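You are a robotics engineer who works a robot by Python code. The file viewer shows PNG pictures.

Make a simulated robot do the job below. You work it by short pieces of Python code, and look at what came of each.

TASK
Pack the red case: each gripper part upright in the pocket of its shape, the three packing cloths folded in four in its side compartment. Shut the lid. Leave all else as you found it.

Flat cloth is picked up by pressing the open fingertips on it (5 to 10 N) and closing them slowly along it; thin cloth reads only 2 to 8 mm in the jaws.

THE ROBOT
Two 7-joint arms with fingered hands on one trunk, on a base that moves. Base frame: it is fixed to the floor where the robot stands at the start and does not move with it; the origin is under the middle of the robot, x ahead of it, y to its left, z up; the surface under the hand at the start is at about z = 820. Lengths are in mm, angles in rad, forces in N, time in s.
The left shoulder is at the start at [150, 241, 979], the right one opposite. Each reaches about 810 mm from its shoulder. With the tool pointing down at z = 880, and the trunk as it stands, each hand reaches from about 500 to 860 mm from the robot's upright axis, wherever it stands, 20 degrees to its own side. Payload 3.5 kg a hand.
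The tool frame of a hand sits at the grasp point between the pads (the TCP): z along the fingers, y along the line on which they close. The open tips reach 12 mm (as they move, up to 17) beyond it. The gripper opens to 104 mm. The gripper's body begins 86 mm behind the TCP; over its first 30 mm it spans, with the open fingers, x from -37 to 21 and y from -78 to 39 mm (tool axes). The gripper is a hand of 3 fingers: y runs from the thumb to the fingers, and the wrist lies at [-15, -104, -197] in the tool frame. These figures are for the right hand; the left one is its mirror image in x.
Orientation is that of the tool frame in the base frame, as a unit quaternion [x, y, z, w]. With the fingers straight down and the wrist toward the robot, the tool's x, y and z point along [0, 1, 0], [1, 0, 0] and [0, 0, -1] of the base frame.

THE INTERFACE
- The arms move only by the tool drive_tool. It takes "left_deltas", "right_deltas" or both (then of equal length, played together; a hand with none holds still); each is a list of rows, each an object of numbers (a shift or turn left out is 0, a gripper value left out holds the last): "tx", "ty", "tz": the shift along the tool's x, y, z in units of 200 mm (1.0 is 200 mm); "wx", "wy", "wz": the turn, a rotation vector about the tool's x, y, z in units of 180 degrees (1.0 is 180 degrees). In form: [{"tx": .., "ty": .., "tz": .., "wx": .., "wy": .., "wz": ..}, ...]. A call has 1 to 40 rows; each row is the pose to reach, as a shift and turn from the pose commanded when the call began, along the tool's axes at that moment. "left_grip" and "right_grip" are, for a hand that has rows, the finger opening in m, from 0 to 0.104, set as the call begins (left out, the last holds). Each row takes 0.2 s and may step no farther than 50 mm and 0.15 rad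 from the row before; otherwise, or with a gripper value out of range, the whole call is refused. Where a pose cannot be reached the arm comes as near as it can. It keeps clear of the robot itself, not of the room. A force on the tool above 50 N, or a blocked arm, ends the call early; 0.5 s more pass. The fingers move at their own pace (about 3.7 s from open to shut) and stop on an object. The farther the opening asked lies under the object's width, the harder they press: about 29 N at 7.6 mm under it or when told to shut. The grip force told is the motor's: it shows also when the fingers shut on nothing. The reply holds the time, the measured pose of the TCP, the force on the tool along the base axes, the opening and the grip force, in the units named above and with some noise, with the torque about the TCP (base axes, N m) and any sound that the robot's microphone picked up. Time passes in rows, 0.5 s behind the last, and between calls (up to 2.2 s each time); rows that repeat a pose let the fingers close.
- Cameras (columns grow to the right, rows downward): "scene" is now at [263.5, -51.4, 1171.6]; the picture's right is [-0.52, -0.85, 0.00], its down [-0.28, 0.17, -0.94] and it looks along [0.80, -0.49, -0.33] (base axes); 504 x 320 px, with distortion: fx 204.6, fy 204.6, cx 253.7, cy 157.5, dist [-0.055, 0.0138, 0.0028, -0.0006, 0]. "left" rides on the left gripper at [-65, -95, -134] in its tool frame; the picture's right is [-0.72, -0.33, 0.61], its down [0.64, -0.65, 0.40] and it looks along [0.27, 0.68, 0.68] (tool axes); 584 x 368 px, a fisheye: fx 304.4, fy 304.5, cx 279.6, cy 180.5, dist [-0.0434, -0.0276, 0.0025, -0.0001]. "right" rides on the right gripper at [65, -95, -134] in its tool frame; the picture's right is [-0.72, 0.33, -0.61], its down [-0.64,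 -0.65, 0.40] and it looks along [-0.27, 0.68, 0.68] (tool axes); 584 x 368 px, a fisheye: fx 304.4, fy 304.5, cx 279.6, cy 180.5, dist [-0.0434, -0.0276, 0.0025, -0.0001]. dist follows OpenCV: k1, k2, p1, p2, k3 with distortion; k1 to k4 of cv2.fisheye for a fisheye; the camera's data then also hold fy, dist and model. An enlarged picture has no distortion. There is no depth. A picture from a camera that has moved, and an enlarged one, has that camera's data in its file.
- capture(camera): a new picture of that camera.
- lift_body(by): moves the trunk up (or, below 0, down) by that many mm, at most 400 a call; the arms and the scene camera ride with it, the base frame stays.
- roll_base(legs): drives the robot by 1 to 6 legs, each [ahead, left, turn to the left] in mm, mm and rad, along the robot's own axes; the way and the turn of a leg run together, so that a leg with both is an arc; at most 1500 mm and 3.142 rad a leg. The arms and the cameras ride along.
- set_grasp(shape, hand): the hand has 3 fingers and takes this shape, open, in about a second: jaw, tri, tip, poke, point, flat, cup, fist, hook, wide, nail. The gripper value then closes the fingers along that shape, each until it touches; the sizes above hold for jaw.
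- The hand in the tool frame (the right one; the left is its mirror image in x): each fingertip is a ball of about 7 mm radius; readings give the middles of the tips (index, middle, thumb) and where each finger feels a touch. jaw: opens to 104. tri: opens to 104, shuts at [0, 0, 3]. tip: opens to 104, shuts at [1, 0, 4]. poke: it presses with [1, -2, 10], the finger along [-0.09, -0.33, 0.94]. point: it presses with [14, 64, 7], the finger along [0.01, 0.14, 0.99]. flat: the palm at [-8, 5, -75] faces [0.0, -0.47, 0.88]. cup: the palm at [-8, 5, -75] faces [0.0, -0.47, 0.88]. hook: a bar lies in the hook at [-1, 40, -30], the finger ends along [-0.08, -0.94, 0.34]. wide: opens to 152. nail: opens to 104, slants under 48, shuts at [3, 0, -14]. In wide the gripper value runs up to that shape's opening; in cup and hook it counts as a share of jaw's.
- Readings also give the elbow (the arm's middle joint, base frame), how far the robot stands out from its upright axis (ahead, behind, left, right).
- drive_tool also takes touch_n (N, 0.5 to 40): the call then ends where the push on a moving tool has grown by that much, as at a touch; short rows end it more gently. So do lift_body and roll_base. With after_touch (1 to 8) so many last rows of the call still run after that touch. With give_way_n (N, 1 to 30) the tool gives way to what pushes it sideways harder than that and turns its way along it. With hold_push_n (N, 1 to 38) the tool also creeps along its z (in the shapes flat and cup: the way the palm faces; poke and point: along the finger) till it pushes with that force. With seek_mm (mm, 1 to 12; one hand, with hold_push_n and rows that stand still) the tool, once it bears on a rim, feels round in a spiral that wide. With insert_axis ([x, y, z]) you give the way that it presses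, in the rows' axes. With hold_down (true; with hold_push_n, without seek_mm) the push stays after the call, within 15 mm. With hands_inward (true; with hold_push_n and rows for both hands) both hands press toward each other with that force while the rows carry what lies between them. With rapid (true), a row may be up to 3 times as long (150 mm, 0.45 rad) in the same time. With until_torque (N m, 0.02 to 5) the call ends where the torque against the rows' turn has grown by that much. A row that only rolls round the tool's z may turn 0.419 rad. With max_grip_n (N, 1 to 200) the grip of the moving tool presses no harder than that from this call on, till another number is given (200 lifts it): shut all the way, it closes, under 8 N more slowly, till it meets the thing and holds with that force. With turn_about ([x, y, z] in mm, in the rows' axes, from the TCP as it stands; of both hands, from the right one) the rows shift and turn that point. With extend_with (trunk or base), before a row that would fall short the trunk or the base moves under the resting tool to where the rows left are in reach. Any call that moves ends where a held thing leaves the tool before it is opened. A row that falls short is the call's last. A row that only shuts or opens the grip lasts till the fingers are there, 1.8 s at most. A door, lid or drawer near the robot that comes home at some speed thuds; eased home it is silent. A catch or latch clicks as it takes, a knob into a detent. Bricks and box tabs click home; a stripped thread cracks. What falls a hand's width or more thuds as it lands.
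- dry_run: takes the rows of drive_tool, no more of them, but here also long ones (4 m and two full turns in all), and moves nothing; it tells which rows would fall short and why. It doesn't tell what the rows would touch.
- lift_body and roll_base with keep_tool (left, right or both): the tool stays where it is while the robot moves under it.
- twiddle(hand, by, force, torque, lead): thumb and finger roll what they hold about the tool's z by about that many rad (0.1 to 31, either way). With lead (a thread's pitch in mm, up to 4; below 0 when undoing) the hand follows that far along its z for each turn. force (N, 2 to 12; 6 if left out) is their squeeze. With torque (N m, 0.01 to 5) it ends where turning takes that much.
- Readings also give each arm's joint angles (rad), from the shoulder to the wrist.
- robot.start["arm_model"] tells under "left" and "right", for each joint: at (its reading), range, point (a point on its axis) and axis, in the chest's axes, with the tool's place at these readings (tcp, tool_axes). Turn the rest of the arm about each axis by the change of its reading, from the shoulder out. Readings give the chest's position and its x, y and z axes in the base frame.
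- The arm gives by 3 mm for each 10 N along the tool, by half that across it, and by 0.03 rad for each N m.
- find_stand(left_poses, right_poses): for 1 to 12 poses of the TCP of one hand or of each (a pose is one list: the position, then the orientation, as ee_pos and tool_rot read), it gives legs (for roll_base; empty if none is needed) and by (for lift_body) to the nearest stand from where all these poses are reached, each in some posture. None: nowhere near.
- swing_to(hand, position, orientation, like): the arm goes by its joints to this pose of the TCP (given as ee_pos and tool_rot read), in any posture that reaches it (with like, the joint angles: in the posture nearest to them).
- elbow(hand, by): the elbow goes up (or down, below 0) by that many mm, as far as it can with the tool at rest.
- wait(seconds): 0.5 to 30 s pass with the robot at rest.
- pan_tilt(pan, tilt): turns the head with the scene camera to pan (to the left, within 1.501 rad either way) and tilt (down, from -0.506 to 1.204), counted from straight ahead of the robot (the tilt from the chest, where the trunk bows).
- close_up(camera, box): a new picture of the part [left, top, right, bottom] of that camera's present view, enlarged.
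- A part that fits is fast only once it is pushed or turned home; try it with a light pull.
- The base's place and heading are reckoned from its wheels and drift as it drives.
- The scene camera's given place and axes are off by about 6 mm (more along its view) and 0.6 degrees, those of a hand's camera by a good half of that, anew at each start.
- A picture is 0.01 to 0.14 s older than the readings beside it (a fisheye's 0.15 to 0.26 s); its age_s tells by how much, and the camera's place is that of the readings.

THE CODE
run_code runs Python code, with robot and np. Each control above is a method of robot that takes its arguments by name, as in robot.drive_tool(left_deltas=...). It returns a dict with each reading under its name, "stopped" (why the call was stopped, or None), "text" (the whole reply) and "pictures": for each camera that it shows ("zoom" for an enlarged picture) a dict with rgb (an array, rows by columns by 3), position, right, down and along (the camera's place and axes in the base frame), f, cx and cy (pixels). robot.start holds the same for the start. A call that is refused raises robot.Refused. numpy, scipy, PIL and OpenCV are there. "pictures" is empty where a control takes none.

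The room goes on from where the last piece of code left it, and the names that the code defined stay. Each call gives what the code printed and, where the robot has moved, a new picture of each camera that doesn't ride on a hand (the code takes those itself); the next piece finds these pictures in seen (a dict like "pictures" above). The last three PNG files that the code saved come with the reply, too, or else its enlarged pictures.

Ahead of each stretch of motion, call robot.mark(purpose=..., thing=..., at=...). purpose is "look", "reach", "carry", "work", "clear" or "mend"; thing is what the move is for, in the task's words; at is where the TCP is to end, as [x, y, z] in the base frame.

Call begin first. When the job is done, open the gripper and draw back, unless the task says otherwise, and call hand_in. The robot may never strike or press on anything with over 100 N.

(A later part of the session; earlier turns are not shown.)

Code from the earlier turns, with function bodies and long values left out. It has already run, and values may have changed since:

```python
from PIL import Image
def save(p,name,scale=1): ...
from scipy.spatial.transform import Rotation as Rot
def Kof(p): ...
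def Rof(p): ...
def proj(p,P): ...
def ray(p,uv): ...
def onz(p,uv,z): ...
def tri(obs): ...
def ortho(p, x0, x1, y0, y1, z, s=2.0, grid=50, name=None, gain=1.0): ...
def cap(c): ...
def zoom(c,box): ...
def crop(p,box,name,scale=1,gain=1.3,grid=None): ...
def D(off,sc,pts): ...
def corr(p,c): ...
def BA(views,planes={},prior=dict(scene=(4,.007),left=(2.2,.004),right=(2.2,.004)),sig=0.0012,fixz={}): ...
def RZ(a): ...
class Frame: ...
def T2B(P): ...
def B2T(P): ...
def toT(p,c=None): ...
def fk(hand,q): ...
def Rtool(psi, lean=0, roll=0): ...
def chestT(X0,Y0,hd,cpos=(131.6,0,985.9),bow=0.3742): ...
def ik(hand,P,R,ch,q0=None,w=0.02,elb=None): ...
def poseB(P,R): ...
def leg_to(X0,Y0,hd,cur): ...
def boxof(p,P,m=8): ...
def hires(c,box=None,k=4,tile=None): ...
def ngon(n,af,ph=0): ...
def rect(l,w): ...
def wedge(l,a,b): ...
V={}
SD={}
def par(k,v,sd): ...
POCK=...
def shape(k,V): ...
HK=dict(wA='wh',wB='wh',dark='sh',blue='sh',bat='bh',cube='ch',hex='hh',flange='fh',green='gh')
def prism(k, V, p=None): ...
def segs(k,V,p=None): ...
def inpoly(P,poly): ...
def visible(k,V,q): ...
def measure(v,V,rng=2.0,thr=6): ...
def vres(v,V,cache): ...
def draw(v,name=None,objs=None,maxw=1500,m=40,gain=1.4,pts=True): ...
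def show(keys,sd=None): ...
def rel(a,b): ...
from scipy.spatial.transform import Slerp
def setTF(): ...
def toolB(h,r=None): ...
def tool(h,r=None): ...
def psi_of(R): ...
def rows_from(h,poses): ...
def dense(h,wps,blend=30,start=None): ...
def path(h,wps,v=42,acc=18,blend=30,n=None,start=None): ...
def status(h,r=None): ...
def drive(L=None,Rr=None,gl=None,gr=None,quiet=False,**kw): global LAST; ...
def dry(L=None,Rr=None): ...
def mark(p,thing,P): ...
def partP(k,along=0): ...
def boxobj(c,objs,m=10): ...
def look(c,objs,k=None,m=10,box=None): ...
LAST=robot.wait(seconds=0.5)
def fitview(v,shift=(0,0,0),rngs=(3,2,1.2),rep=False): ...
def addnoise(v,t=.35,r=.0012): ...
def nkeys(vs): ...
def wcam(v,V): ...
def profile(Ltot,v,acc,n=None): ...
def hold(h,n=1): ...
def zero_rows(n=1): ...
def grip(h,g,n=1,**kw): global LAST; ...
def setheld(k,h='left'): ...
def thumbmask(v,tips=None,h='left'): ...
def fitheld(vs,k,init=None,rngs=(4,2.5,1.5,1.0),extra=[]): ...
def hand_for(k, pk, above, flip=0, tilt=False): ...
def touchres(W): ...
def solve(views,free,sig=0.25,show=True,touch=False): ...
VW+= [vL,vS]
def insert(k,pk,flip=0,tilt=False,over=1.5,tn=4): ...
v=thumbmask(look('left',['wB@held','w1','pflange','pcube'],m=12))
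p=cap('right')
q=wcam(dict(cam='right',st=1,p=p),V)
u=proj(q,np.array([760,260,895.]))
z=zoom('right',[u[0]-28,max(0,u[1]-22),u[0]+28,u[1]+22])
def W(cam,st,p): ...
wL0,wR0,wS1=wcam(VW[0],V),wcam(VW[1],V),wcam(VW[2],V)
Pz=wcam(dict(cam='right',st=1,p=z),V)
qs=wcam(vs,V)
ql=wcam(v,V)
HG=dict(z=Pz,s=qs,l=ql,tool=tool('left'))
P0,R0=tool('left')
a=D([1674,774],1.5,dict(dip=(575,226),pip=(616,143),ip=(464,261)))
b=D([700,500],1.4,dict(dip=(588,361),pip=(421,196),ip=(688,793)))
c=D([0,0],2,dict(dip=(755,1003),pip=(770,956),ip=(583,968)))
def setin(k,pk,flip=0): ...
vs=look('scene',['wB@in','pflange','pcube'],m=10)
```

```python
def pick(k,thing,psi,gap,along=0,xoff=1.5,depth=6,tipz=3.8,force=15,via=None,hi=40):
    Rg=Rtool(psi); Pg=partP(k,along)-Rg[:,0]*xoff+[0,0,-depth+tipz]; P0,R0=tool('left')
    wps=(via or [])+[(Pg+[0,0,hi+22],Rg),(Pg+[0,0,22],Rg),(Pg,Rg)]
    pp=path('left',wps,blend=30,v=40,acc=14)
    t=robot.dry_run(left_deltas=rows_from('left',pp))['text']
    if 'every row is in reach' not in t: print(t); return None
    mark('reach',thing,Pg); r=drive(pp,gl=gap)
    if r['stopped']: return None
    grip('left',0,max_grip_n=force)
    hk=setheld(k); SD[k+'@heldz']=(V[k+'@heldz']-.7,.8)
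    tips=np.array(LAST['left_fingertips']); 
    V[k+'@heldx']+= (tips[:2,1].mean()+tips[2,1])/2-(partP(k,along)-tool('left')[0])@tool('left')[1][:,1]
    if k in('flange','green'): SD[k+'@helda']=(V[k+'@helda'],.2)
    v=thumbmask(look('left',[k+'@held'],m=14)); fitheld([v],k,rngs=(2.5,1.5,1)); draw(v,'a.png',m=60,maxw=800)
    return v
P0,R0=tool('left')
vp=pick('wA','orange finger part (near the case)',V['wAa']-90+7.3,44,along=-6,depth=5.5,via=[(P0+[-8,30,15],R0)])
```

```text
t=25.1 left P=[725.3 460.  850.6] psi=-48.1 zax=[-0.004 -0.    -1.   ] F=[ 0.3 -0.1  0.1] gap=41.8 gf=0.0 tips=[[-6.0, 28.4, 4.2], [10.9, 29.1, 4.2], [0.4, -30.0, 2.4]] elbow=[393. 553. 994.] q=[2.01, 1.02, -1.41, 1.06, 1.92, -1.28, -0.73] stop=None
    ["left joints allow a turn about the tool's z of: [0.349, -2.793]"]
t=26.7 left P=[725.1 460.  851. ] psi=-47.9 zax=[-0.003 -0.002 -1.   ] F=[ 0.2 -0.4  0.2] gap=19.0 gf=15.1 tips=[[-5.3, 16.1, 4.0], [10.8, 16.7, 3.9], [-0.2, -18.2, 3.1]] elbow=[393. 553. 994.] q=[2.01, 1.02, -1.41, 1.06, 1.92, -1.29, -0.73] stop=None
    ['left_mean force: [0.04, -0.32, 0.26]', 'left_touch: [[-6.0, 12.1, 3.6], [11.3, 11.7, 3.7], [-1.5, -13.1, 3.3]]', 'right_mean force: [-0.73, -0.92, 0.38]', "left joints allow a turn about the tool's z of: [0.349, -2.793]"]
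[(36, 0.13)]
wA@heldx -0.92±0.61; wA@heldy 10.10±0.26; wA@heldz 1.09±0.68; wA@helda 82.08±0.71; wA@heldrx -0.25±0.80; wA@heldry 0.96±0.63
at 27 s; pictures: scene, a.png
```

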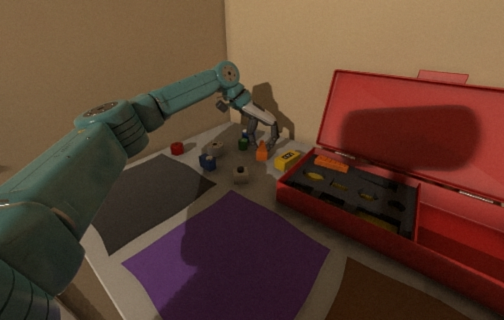

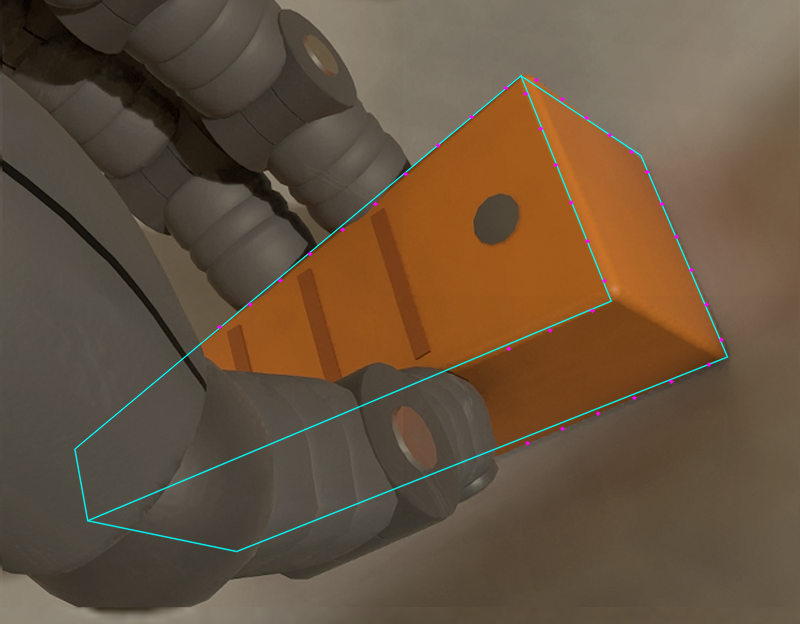

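```python
def carry(k,pk,thing,flip=0,others=(),above=7,zc=None,back=8):
    Ph,Rh=hand_for(k,pk,above,flip); P0,R0=tool('left')
    zc=zc or 879+16+V[HK[k]]-V[k+'@heldz']+8
    d=Ph-P0; d[2]=0; d/=np.linalg.norm(d)
    pp=path('left',[(np.r_[P0[:2],P0[2]+42],R0),(np.r_[P0[:2]+d[:2]*30,zc],R0),(np.r_[Ph[:2]-d[:2]*22-[back,0],zc],Rh),(Ph+[0,0,18],Rh),(Ph,Rh)],blend=28,v=42,acc=16)
    t=robot.dry_run(left_deltas=rows_from('left',pp))['text']
    if 'every row is in reach' not in t: print(t); return None
    mark('carry',thing,hand_for(k,pk,-V['dep'],flip)[0]); r=drive(pp)
    if r['stopped']: return None
    return hover(k,pk,flip,others)
def hover(k,pk,flip=0,others=()):
    objs=[k+'@held',pk]+list(others)
    vL=thumbmask(look('left',objs,m=12)); vS=look('scene',objs,m=12)
    for x in(vL,vS): addnoise(x,t=.6); x['solid']=objs+[o for o in PLACED if o not in objs]
    for s in 'xy': SD[k+'@held'+s]=(V[k+'@held'+s],1.5)
    fitheld([vL,vS],k,rngs=(2.5,1.5,1),extra=nkeys([vL,vS])) if False else None
    hk=[k+'@held'+s for s in('x','y','z','a','rx','ry')]
    for rg in(2.5,1.5,1):
        for x in(vL,vS): measure(x,V,rg,thr=4)
        sd=solve([vL,vS],hk+nkeys([vL,vS]),sig=rg/4,show=rg==1)
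    show(hk,sd); Pt,Rt=hand_for(k,pk,7,flip); P,R=tool('left')
    print('correction',(Pt-P).round(1),'turn',round(psi_of(Rt)-psi_of(R),1))
    a=draw(vL,None,objs=objs[:2],m=60,maxw=750); b=draw(vS,None,objs=objs[:2],m=60,maxw=750)
    side([a,b],'b.png'); return vL,vS
def side(ims,name):
    H=max(i.shape[0] for i in ims); Image.fromarray(np.concatenate([np.pad(i,((0,H-i.shape[0]),(0,4),(0,0))) for i in ims],1)).save(name)
PLACED=['wB@in']
hv=carry('wA','w2','orange finger part (near the case)',others=['phex','pgreen','pcube'])
```

```text
t=29.7 left P=[743.4 138.6 893.7] psi=7.7 zax=[ 0.  0. -1.] F=[ 0.  -0.5  0.3] gap=19.4 gf=14.7 tips=[[-6.8, 15.2, 4.0], [10.8, 16.7, 3.9], [-0.2, -18.2, 3.1]] elbow=[ 479.  368. 1061.] q=[2.23, 0.31, -1.66, 1.29, 1.23, -1.42, 1.22] stop=None
    ['left_touch: [[-6.3, 11.2, 4.3], [11.3, 12.1, 3.9], [-0.3, -13.5, 3.0]]', "left joints allow a turn about the tool's z of: [1.571, -0.873]"]
[(124, 0.13), (170, 0.07)]
wA@heldx -0.56±0.52; wA@heldy 11.00±0.19; wA@heldz 1.67±0.32; wA@helda 82.17±0.75; wA@heldrx -0.16±0.66; wA@heldry -0.53±0.49
correction [ 1.6 -1.  -0.3] turn 0.4
at 30 s; pictures: scene, b.png
```

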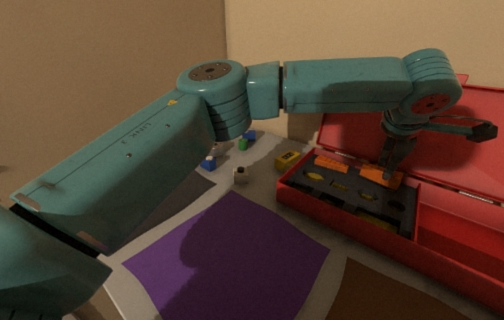

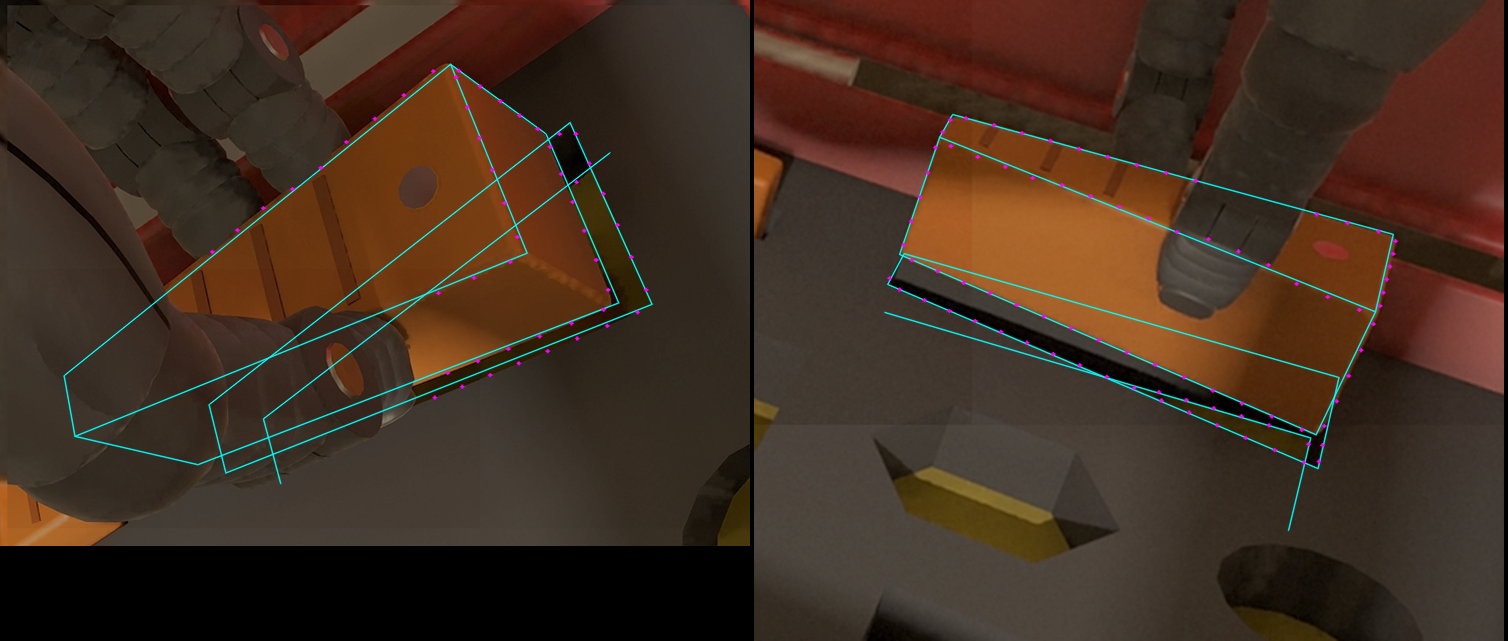

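```python
def insert(k,pk,flip=0,tilt=False,over=1.0,tn=4,bias=(0,0,0)):
    P1,R1=hand_for(k,pk,2,flip,tilt); P2,_=hand_for(k,pk,-V['dep']-over,flip,tilt); P0,R0=tool('left'); P1=P1+bias; P2=P2+bias
    n1=max(1,int(np.ceil(np.linalg.norm(P1-P0)/4))); sl=Slerp([0,1],Rot.from_matrix([R0,R1]))
    pp=[(P0+(P1-P0)*s,sl(s).as_matrix()) for s in np.arange(1,n1+1)/n1]
    pp+=[(P1+(P2-P1)*s,R1) for s in(.25,.5,.72,.9,1)]
    drive(pp,touch_n=tn); gapz=tool('left')[0][2]-(P2[2]+over); print('above the floor by',round(gapz,1)); return gapz
def release(k,pk,thing,flip=0,open_by=8,dx=-1):
    P0,R0=tool('left'); g=LAST['left_finger_gap']+open_by
    mark('clear',thing,P0+[6*dx,0,38])
    drive([(P0+[0,0,.3],R0),(P0+[.5*dx,0,1.5],R0),(P0+[dx,0,6],R0),(P0+[3*dx,0,20],R0),(P0+[6*dx,0,36],R0)],gl=g)
    setin(k,pk,flip); PLACED.append(k+'@in')
    vs=look('scene',[k+'@in'],m=14); side([draw(vs,None,m=70,maxw=750),crop(vs['p'],vs['p']['box'],None,750/(vs['p']['box'][2]-vs['p']['box'][0]),1.4)],'c.png')
g=insert('wA','w2',over=-4,bias=np.array([-.6,0,0]))
if g<8: release('wA','w2','orange finger part (near the case)')
```

```text
t=32.0 left P=[745.3 137.9 877.5] psi=8.3 zax=[ 0.005  0.002 -1.   ] F=[-0.   0.1  0.9] gap=19.7 gf=14.8 tips=[[-6.8, 15.2, 4.0], [10.8, 16.7, 3.9], [-0.2, -18.2, 3.1]] elbow=[ 482.  368. 1052.] q=[2.2, 0.32, -1.66, 1.3, 1.2, -1.4, 1.25] stop=stopped in row 7 (left hand): the force on the tool changed by as much as was asked; the commanded pose now lies on the row's line, as far along as the tool got
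    ['left_touch: [[-7.1, 11.4, 4.5], [10.4, 11.6, 4.2], [-0.7, -13.3, 3.5]]', "left joints allow a turn about the tool's z of: [1.571, -0.873]", "stopped in row 7 (left hand): the force on the tool changed by as much as was asked; the commanded pose now lies on the row's line, as far along as the tool got"]
above the floor by 6.9
t=34.0 left P=[738.2 137.2 912.7] psi=8.1 zax=[ 0.003  0.001 -1.   ] F=[0.3 0.1 0.1] gap=27.5 gf=0.0 tips=[[-6.0, 19.9, 3.8], [11.2, 20.7, 3.3], [-0.3, -22.1, 2.7]] elbow=[ 477.  367. 1068.] q=[2.26, 0.31, -1.62, 1.28, 1.24, -1.46, 1.22] stop=None
    ["left joints allow a turn about the tool's z of: [1.571, -0.873]"]
at 34 s; pictures: scene, c.png
```

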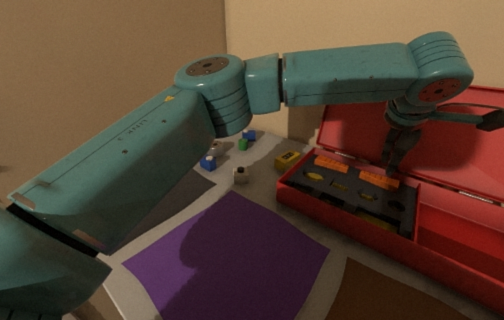

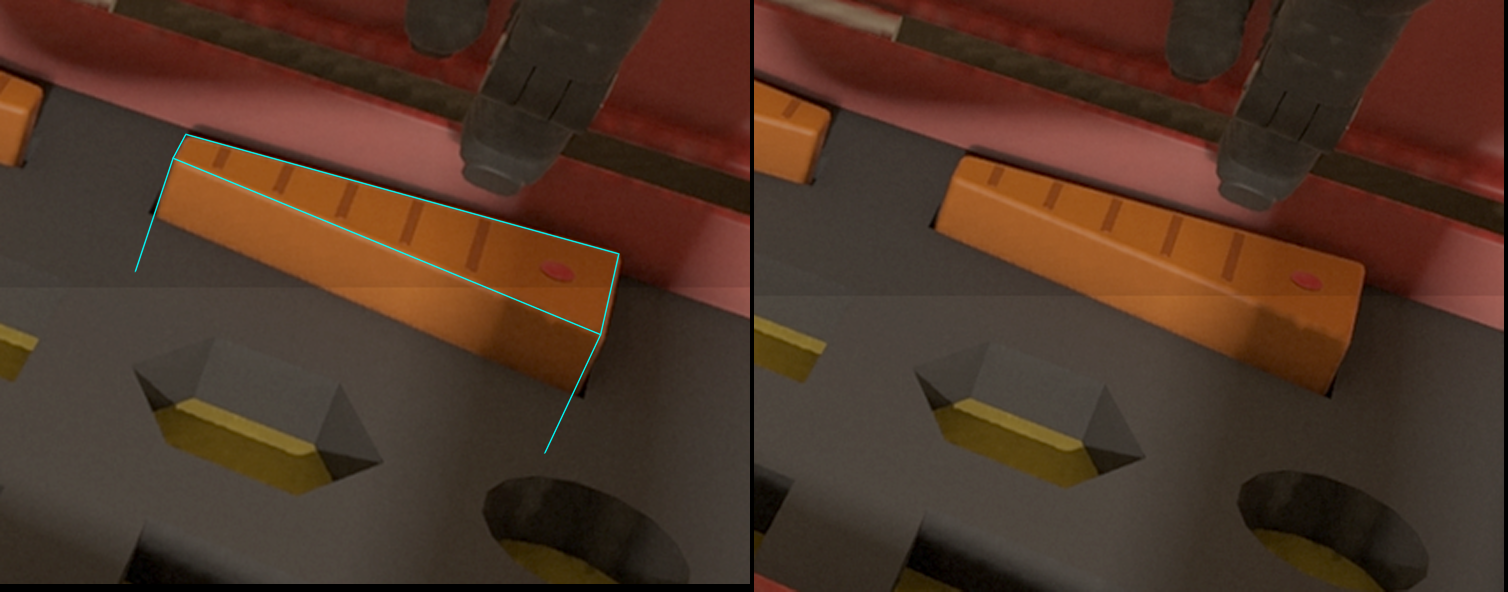

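```python
P0,R0=tool('left')
vp=pick('green','green cylinder part',-10,44,xoff=2.2,depth=7,via=[(P0+[-12,30,12],R0)])
if vp is not None and 'left_touch' in LAST and len(LAST['left_touch'])>=2:
    fl=V['green@helda']+0-(POCK['pgreen'][2]+V['cth'])   # round: keep the hand square to the case
    hv=carry('green','pgreen','green cylinder part',flip=fl,others=['phex','pbat'])
```

```text
t=37.5 left P=[720.6 533.2 851.5] psi=-9.9 zax=[-0.003  0.002 -1.   ] F=[ 0.6 -0.4  0.3] gap=42.5 gf=0.0 tips=[[-6.1, 28.9, 3.8], [10.5, 29.2, 5.0], [0.4, -30.0, 2.8]] elbow=[346. 587. 999.] q=[2.1, 1.21, -1.54, 1.3, 1.57, -1.11, 0.01] stop=None
    ["left joints allow a turn about the tool's z of: [0.873, -2.269]"]
t=39.2 left P=[720.4 533.3 851.5] psi=-9.9 zax=[-0.003  0.002 -1.   ] F=[ 0.4 -0.4  0.4] gap=22.8 gf=12.2 tips=[[-5.3, 17.5, 3.8], [11.8, 17.5, 4.0], [0.5, -19.1, 3.6]] elbow=[346. 587. 999.] q=[2.1, 1.21, -1.54, 1.3, 1.57, -1.11, 0.01] stop=None
    ['left_mean force: [0.33, -0.67, 0.47]', 'left_touch: [[-5.5, 13.1, 3.7], [7.5, 13.0, 4.0], [0.4, -14.6, 3.1]]', 'right_mean force: [0.01, -0.39, 0.46]', "left joints allow a turn about the tool's z of: [0.873, -2.269]"]
[(22, 0.2)]
green@heldx -1.18±0.66; green@heldy 3.02±0.42; green@heldz 2.46±0.71; green@helda 9.94±0.20; green@heldrx -0.16±1.00; green@heldry 0.88±1.22
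t=43.0 left P=[685.   99.2 895.1] psi=0.2 zax=[ 0.005 -0.003 -1.   ] F=[ 0.  -0.3 -0.3] gap=22.1 gf=14.7 tips=[[-5.3, 17.5, 3.8], [11.8, 17.5, 4.0], [0.5, -19.1, 3.6]] elbow=[ 476.  373. 1068.] q=[2.26, 0.33, -1.63, 1.53, 1.24, -1.44, 1.32] stop=None
    ['left_touch: [[-5.3, 12.4, 4.2], [7.7, 13.9, 3.8], [0.4, -15.4, 2.7]]', "left joints allow a turn about the tool's z of: [1.92, -1.396]"]
[(79, 0.13), (110, 0.04)]
green@heldx -0.94±0.55; green@heldy 3.20±0.24; green@heldz 2.70±0.42; green@helda 9.94±0.20; green@heldrx 0.75±0.78; green@heldry -1.49±0.97
correction [-1.3 -0.4 -0.8] turn -0.2
at 43 s; pictures: scene, a.png, b.png
```

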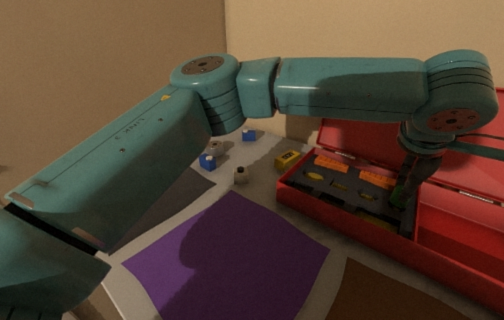

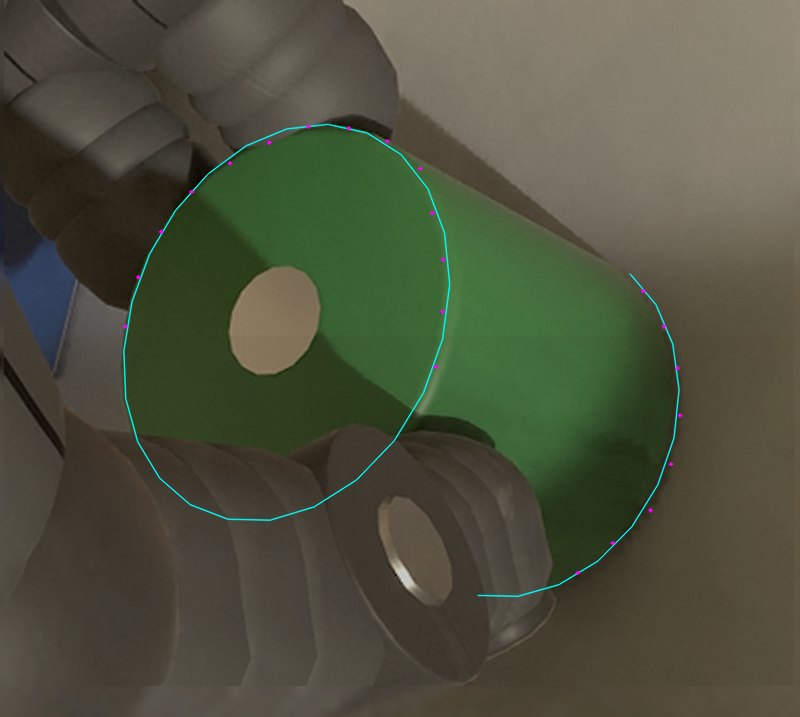

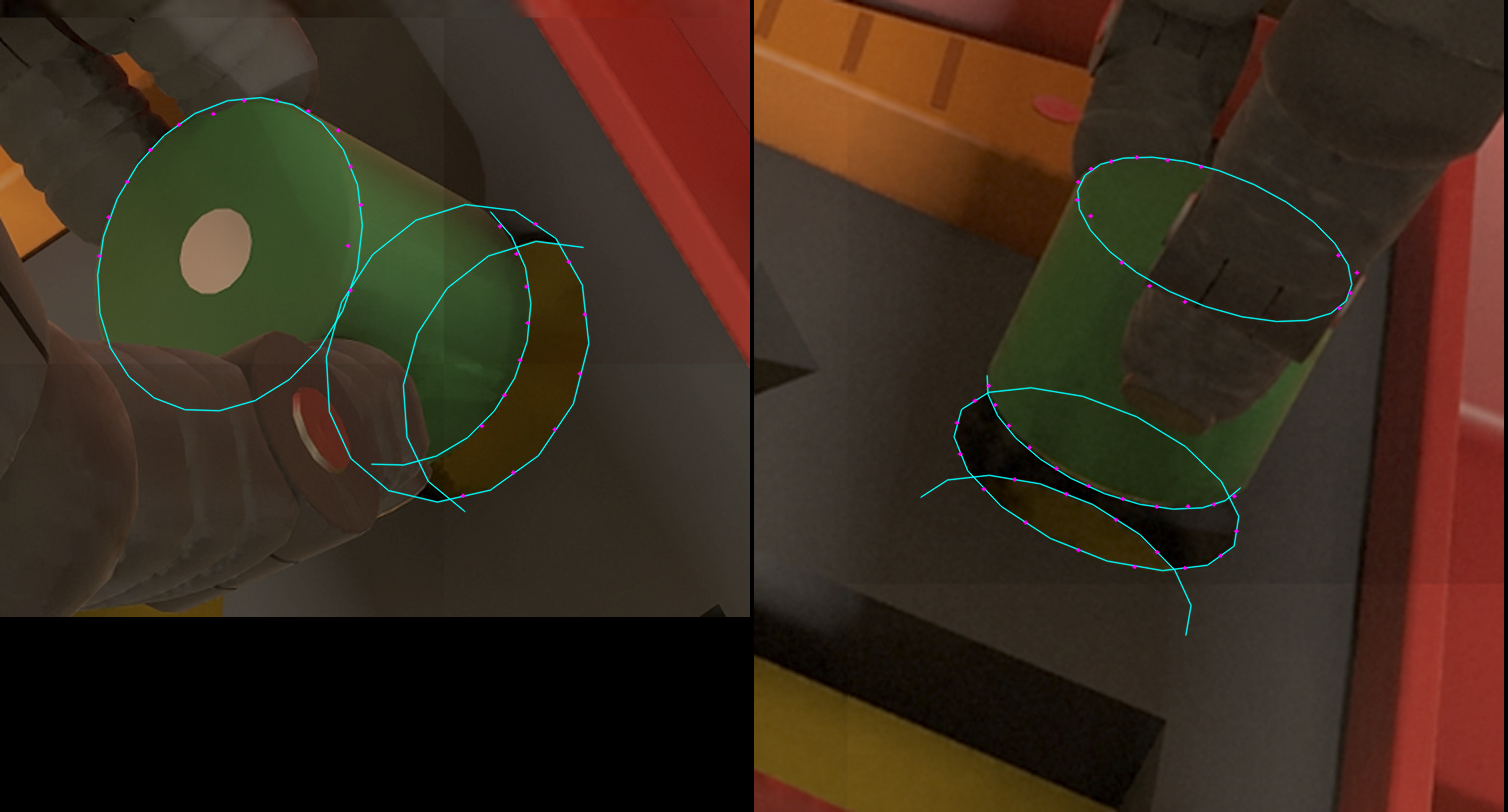

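```python
g=insert('green','pgreen',flip=fl,over=0.5)
if g<8: release('green','pgreen','green cylinder part',flip=fl)
```

```text
t=44.7 left P=[684.1  99.3 871.6] psi=-0.3 zax=[-0.001  0.003 -1.   ] F=[ 0.1 -0.4  0.2] gap=22.1 gf=14.5 tips=[[-5.3, 17.5, 3.8], [11.8, 17.5, 4.0], [0.5, -19.1, 3.6]] elbow=[ 479.  376. 1056.] q=[2.22, 0.34, -1.65, 1.56, 1.2, -1.43, 1.34] stop=None
    ['left_touch: [[-4.4, 12.7, 3.5], [7.5, 13.7, 4.5], [-0.3, -14.8, 3.1]]', "left joints allow a turn about the tool's z of: [1.92, -1.396]"]
above the floor by -0.0
t=46.8 left P=[677.8  99.4 907.1] psi=-0.3 zax=[-0.001  0.003 -1.   ] F=[ 0.3 -0.8 -0.7] gap=28.6 gf=0.0 tips=[[-5.7, 21.8, 4.6], [11.7, 22.4, 4.1], [-1.0, -22.2, 3.3]] elbow=[ 473.  374. 1076.] q=[2.28, 0.34, -1.62, 1.54, 1.27, -1.47, 1.31] stop=None
    ["left joints allow a turn about the tool's z of: [1.92, -1.396]"]
at 47 s; pictures: scene, c.png
```

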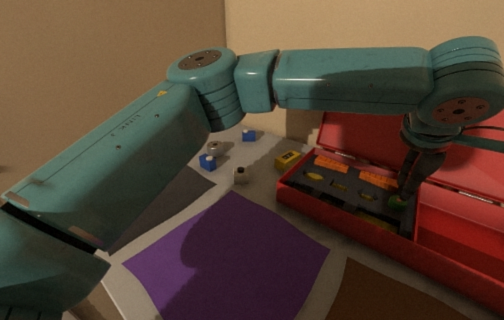

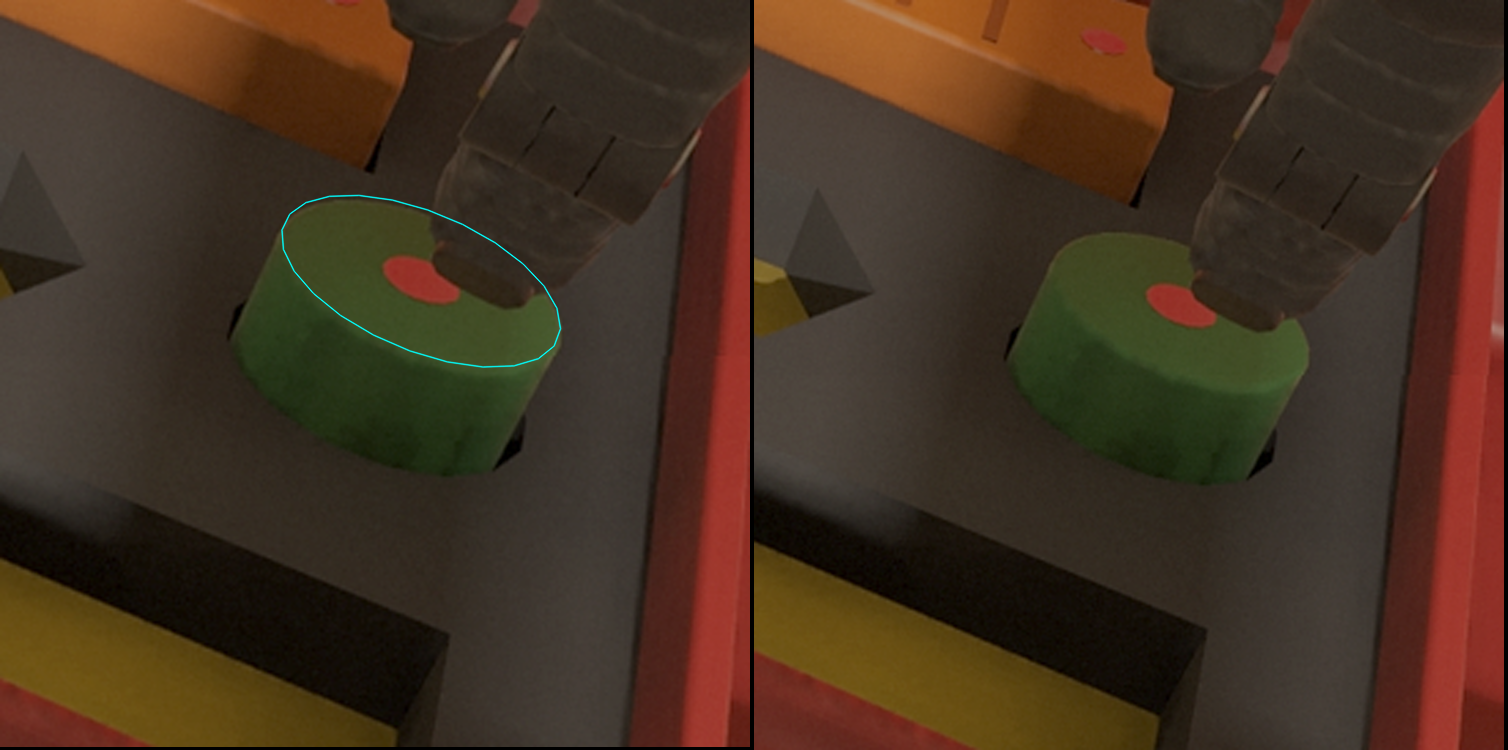

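```python
def approach(k,thing,psi,gap,along=0,xoff=2.5,h=24,via=None,others=()):
    Rg=Rtool(psi); Pg=partP(k,along)-Rg[:,0]*xoff
    pp=path('left',(via or [])+[(Pg+[0,0,h+45],Rg),(Pg+[0,0,h],Rg)],blend=35,v=42,acc=14)
    t=robot.dry_run(left_deltas=rows_from('left',pp))['text']
    if 'every row is in reach' not in t: print(t); return None
    mark('reach',thing,Pg+[0,0,-2]); r=drive(pp,gl=gap)
    v=thumbmask(look('left',[k],m=25)); v['obj']=[k]; ks=[k+'x',k+'y']+([k+'a'] if k not in('green','flange') else [])
    print('was',[round(V[s],1) for s in ks])
    for rg in(3,2,1): measure(v,V,rg,thr=4); sd=solve([v],ks,sig=rg/4,show=rg==1)
    show(ks,sd); draw(v,'a.png',m=80,maxw=800); return v
P0,R0=tool('left')
va=approach('hex','red hexagon part',V['hexa'],52,via=[(P0+[-12,30,14],R0),((590,560,935),Rtool(12))])
```

```text
t=51.0 left P=[573.1 676.3 875.7] psi=16.5 zax=[ 0.002 -0.001 -1.   ] F=[ 0.2 -0.4 -0.2] gap=51.0 gf=0.0 tips=[[-6.3, 33.1, 4.3], [11.3, 33.4, 4.1], [-0.2, -34.3, 2.0]] elbow=[208. 630. 973.] q=[2.27, 1.7, -1.52, 1.61, 1.37, -1.31, 0.27] stop=None
    ["left joints allow a turn about the tool's z of: [1.396, -2.443]"]
was [np.float64(574.3), np.float64(678.7), np.float64(16.2)]
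[(32, 0.14)]
hexx 574.38±0.22; hexy 679.06±0.20; hexa 17.68±1.36
at 51 s; pictures: scene, a.png
```

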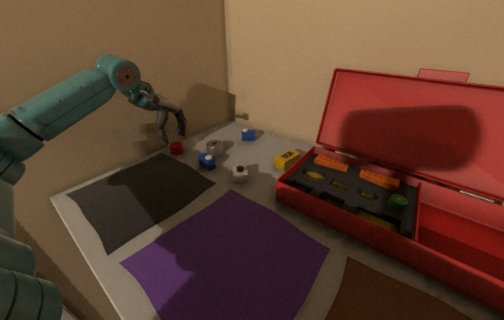

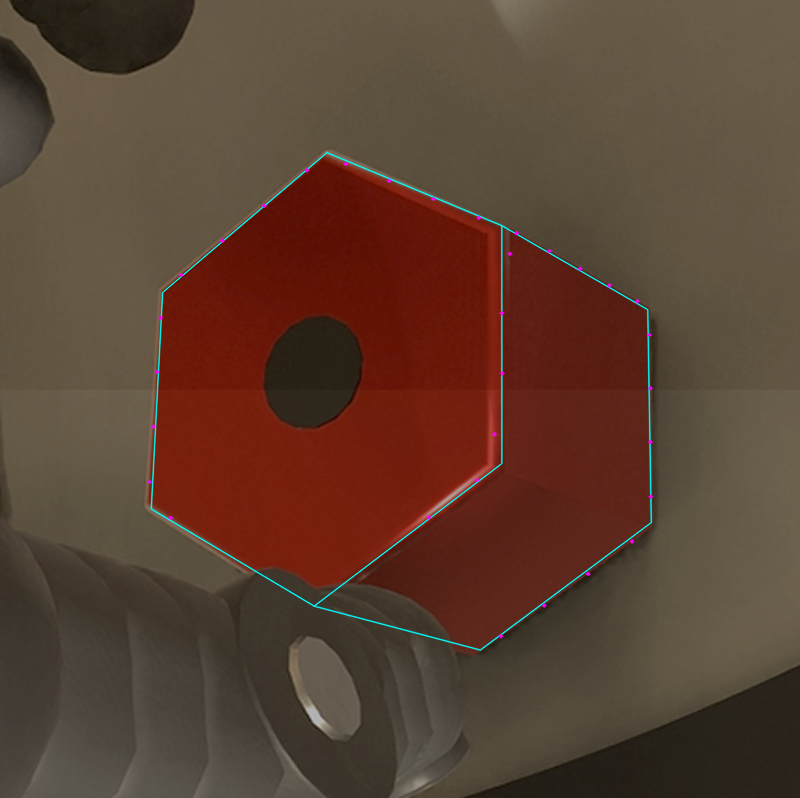

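```python
def take(k,thing,psi,along=0,xoff=2.5,depth=6,tipz=3.8,force=15):
    Rg=Rtool(psi); Pg=partP(k,along)-Rg[:,0]*xoff+[0,0,-depth+tipz]
    mark('reach',thing,Pg); r=drive(path('left',[(Pg,Rg)],v=20,acc=10))
    if r['stopped']: return None
    return closeon(k,along,force)
def closeon(k,along=0,force=15):
    grip('left',0,max_grip_n=force)
    hk=setheld(k); SD[k+'@heldz']=(V[k+'@heldz']-.5,.8); tips=np.array(LAST['left_fingertips'])
    V[k+'@heldx']+= (tips[:2,1].mean()+tips[2,1])/2-(partP(k,along)-tool('left')[0])@tool('left')[1][:,1]
    if k in('flange','green'): SD[k+'@helda']=(V[k+'@helda'],.2)
    v=thumbmask(look('left',[k+'@held'],m=14)); fitheld([v],k,rngs=(2.5,1.5,1)); draw(v,'a.png',m=60,maxw=800); return v
vp=take('hex','red hexagon part',17.3,depth=5.5)
if vp is not None and len(LAST.get('left_touch',[]))>=2:
    hv=carry('hex','phex','red hexagon part',others=['pcube','pbat'])
```

```text
t=52.0 left P=[575.7 675.9 848.9] psi=16.8 zax=[ 0.002 -0.001 -1.   ] F=[ 0.2 -0.6  0.3] gap=51.0 gf=0.0 tips=[[-6.3, 33.1, 4.3], [11.3, 33.4, 4.1], [-0.2, -34.3, 2.0]] elbow=[203. 630. 971.] q=[2.22, 1.72, -1.57, 1.63, 1.36, -1.23, 0.3] stop=None
    ["left joints allow a turn about the tool's z of: [1.396, -2.443]"]
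t=53.5 left P=[575.8 675.7 848.9] psi=16.8 zax=[ 0.002 -0.001 -1.   ] F=[ 0.1 -0.5  0.4] gap=30.6 gf=15.0 tips=[[-6.1, 21.5, 4.4], [10.3, 22.1, 4.5], [0.4, -23.7, 3.4]] elbow=[203. 630. 971.] q=[2.22, 1.72, -1.57, 1.63, 1.36, -1.23, 0.3] stop=None
    ['left_mean force: [0.13, -0.49, 0.23]', 'left_touch: [[-6.7, 17.4, 4.3], [11.0, 16.6, 4.0], [-0.9, -19.2, 3.8]]', 'right_mean force: [-0.28, -0.13, 0.66]', "left joints allow a turn about the tool's z of: [1.396, -2.443]"]
[(24, 0.12)]
hex@heldx -1.65±0.71; hex@heldy 3.88±0.42; hex@heldz 2.33±0.70; hex@helda -0.95±1.59; hex@heldrx -0.48±1.20; hex@heldry 0.88±1.60
t=57.4 left P=[687.7 154.7 891.5] psi=1.6 zax=[-0.002 -0.006 -1.   ] F=[-0.1 -0.5 -0.2] gap=30.6 gf=15.0 tips=[[-7.1, 20.8, 3.7], [10.3, 22.1, 4.5], [0.4, -23.7, 3.4]] elbow=[ 473.  420. 1043.] q=[2.19, 0.49, -1.52, 1.64, 1.18, -1.52, 1.26] stop=None
    ['left_touch: [[-6.1, 16.8, 4.1], [11.1, 16.5, 4.1], [-0.6, -18.9, 2.8]]', "left joints allow a turn about the tool's z of: [2.094, -1.571]"]
[(104, 0.03), (137, 0.05)]
hex@heldx -1.95±0.49; hex@heldy 3.39±0.20; hex@heldz 2.62±0.39; hex@helda -0.17±1.15; hex@heldrx 1.03±0.58; hex@heldry -0.31±0.78
correction [-2.8 -1.1  0. ] turn -1.2
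at 57 s; pictures: scene, a.png, b.png
```

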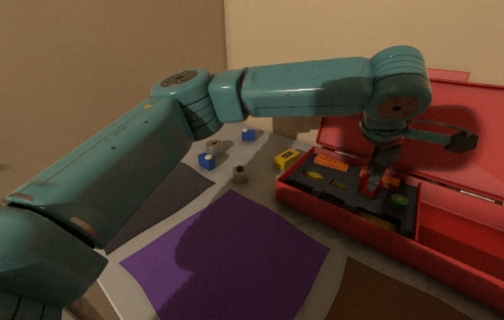

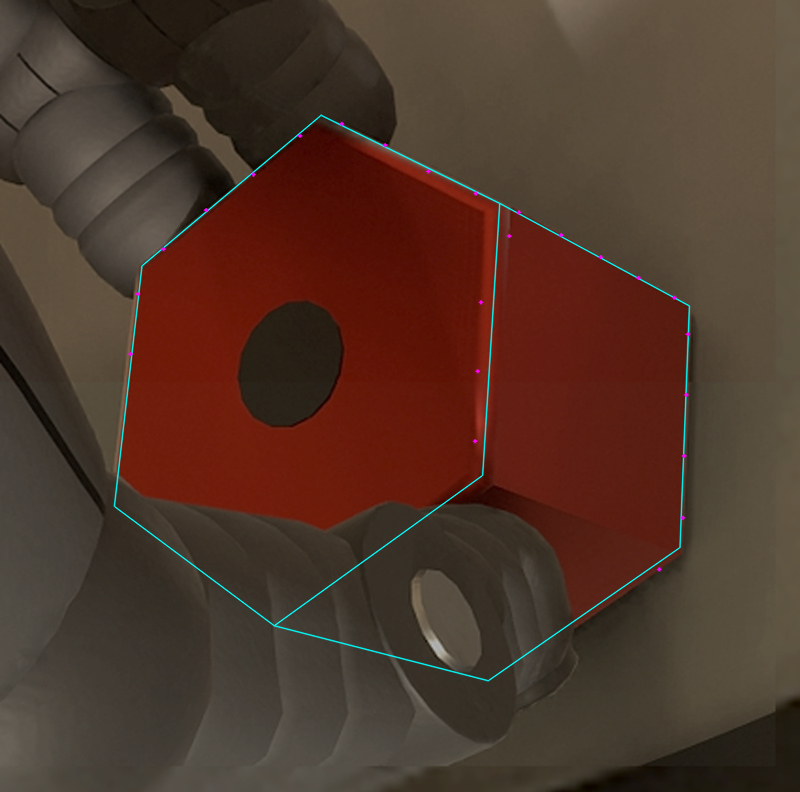

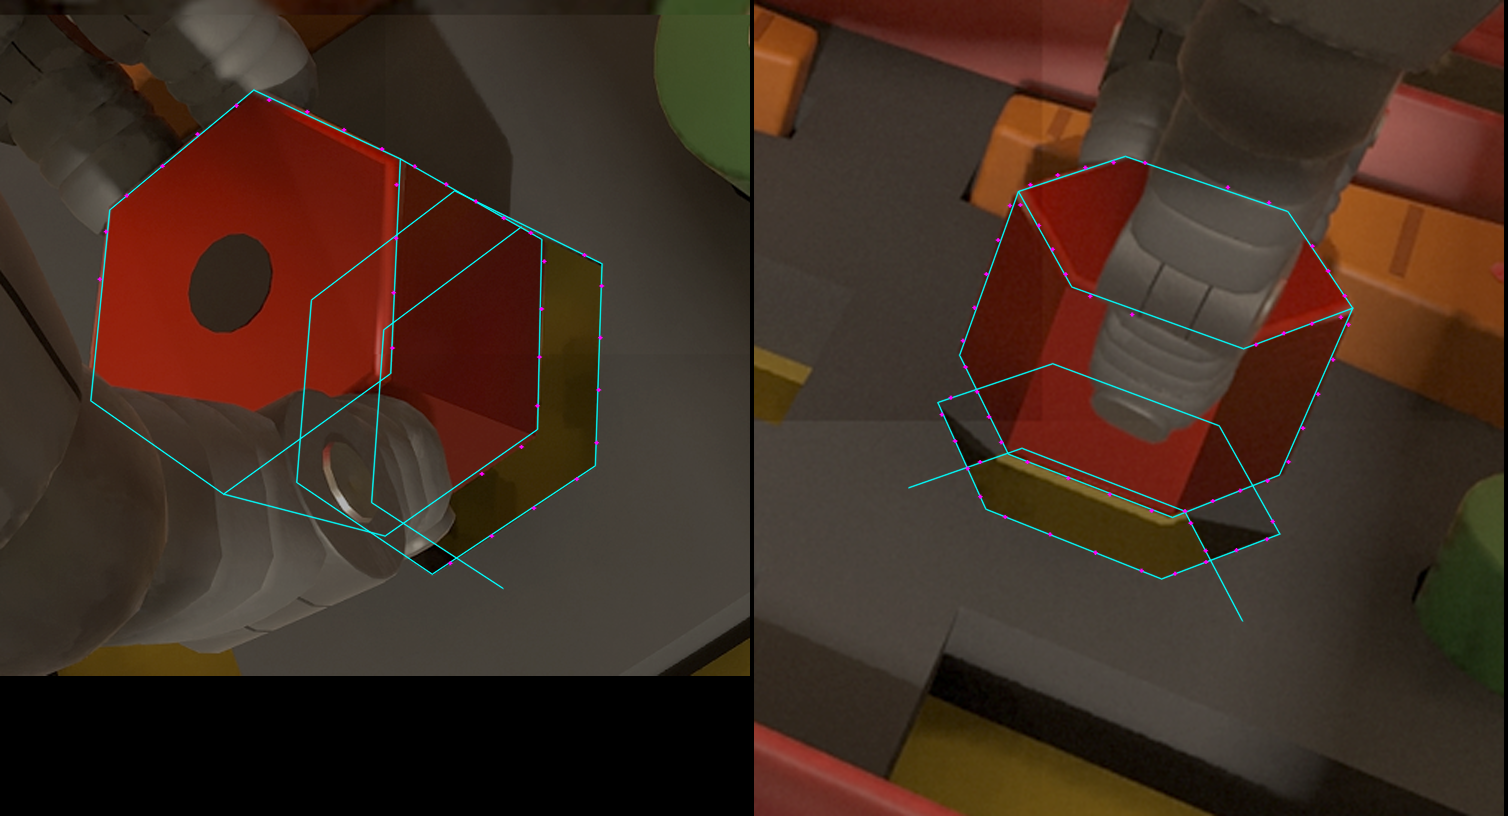

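```python
g=insert('hex','phex',over=-0.5)
if g<8: release('hex','phex','red hexagon part')
```

```text
t=59.1 left P=[685.2 153.4 870. ] psi=0.2 zax=[ 0.002  0.003 -1.   ] F=[ 0.4 -0.3 -0.7] gap=30.6 gf=14.7 tips=[[-6.6, 20.9, 3.8], [10.3, 22.1, 4.5], [0.4, -23.7, 3.4]] elbow=[ 474.  423. 1032.] q=[2.15, 0.51, -1.54, 1.68, 1.14, -1.49, 1.27] stop=None
    ['left_touch: [[-6.4, 16.5, 3.9], [10.3, 16.4, 4.6], [-0.7, -19.0, 3.1]]', "left joints allow a turn about the tool's z of: [2.094, -1.745]"]
above the floor by 1.2
t=61.2 left P=[679.  153.6 905.5] psi=0.2 zax=[ 0.002  0.006 -1.   ] F=[ 0.1 -0.6 -0.7] gap=37.4 gf=0.0 tips=[[-6.0, 27.0, 4.5], [11.0, 25.8, 3.9], [-1.3, -27.2, 3.5]] elbow=[ 470.  422. 1051.] q=[2.22, 0.5, -1.52, 1.66, 1.21, -1.54, 1.25] stop=None
    ["left joints allow a turn about the tool's z of: [2.094, -1.571]"]
at 61 s; pictures: scene, c.png
```

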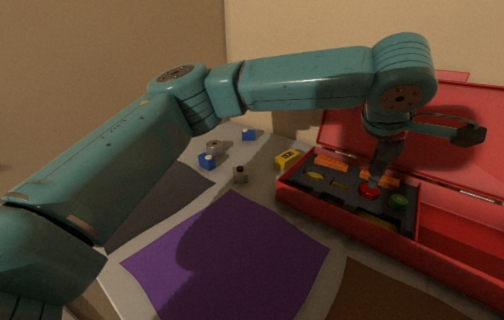

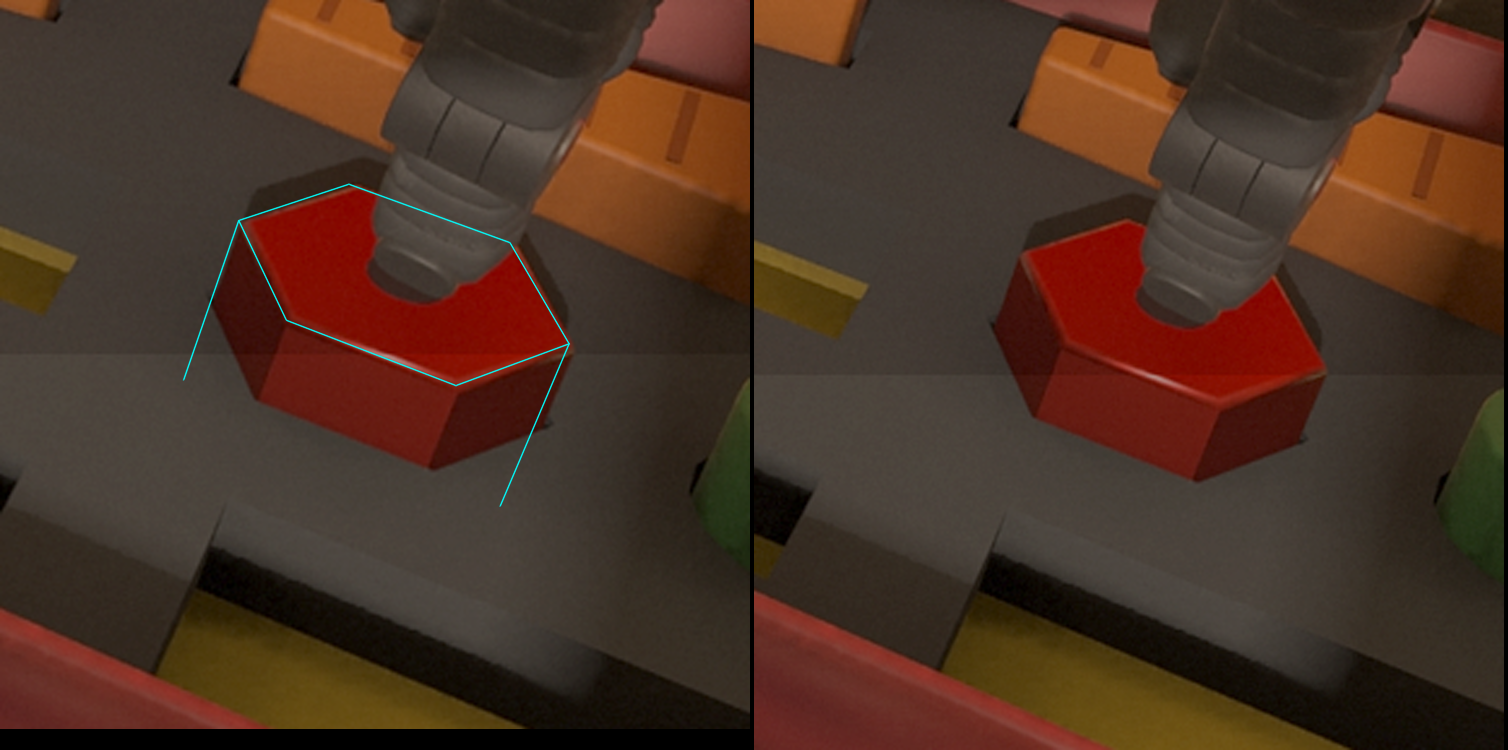

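```python
P0,R0=tool('left')
vp=pick('cube','grey camera cube part',V['cubea']-90,54,xoff=1.5,depth=5.5,via=[(P0+[-12,30,14],R0)])
if vp is not None and len(LAST.get('left_touch',[]))>=2:
    hv=carry('cube','pcube','grey camera cube part',flip=90,others=['s2','pbat','pflange'])
```

```text
t=64.2 left P=[589.  429.7 849.1] psi=-45.2 zax=[-0.002 -0.001 -1.   ] F=[ 0.3 -0.2  0.4] gap=52.4 gf=0.0 tips=[[-5.3, 34.2, 4.4], [10.8, 33.7, 4.7], [-0.1, -34.9, 2.7]] elbow=[275. 619. 983.] q=[1.95, 1.48, -1.34, 1.88, 1.83, -1.18, -0.3] stop=None
    ["left joints allow a turn about the tool's z of: [2.618, -3.316]"]
t=65.8 left P=[589.  429.7 848.8] psi=-45.2 zax=[-0.002 -0.001 -1.   ] F=[ 0.2 -0.1  0.4] gap=30.6 gf=14.9 tips=[[-5.7, 21.3, 3.6], [11.8, 21.9, 3.9], [0.3, -25.0, 3.0]] elbow=[275. 619. 983.] q=[1.95, 1.48, -1.34, 1.88, 1.83, -1.18, -0.3] stop=None
    ['left_mean force: [0.28, -0.23, 0.5]', 'left_touch: [[-5.7, 15.5, 3.8], [11.2, 17.1, 2.7], [0.2, -20.5, 2.7]]', 'right_mean force: [-1.28, -0.22, 0.16]', "left joints allow a turn about the tool's z of: [2.618, -3.316]"]
[(32, 0.08)]
cube@heldx -2.38±0.54; cube@heldy 4.80±0.32; cube@heldz 0.48±0.66; cube@helda 87.61±0.77; cube@heldrx 0.22±1.11; cube@heldry -0.86±0.65
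t=68.6 left P=[685.  209.6 892.4] psi=2.6 zax=[-0.002  0.001 -1.   ] F=[-0.1 -0.5 -0.1] gap=30.3 gf=14.8 tips=[[-5.7, 21.3, 3.6], [10.9, 22.0, 3.3], [0.3, -25.0, 3.0]] elbow=[ 455.  464. 1037.] q=[2.17, 0.65, -1.51, 1.73, 1.18, -1.52, 1.21] stop=None
    ['left_touch: [[-6.0, 15.9, 4.2], [12.0, 17.5, 3.5], [-0.7, -20.0, 3.4]]', "left joints allow a turn about the tool's z of: [2.269, -1.745]"]
[(162, 0.13), (165, 0.06)]
cube@heldx -2.24±0.50; cube@heldy 5.43±0.19; cube@heldz 1.39±0.41; cube@helda 87.96±0.55; cube@heldrx 0.27±0.78; cube@heldry -0.71±0.52
correction [ 0.3  0.  -1.1] turn -0.3
at 69 s; pictures: scene, a.png, b.png
```

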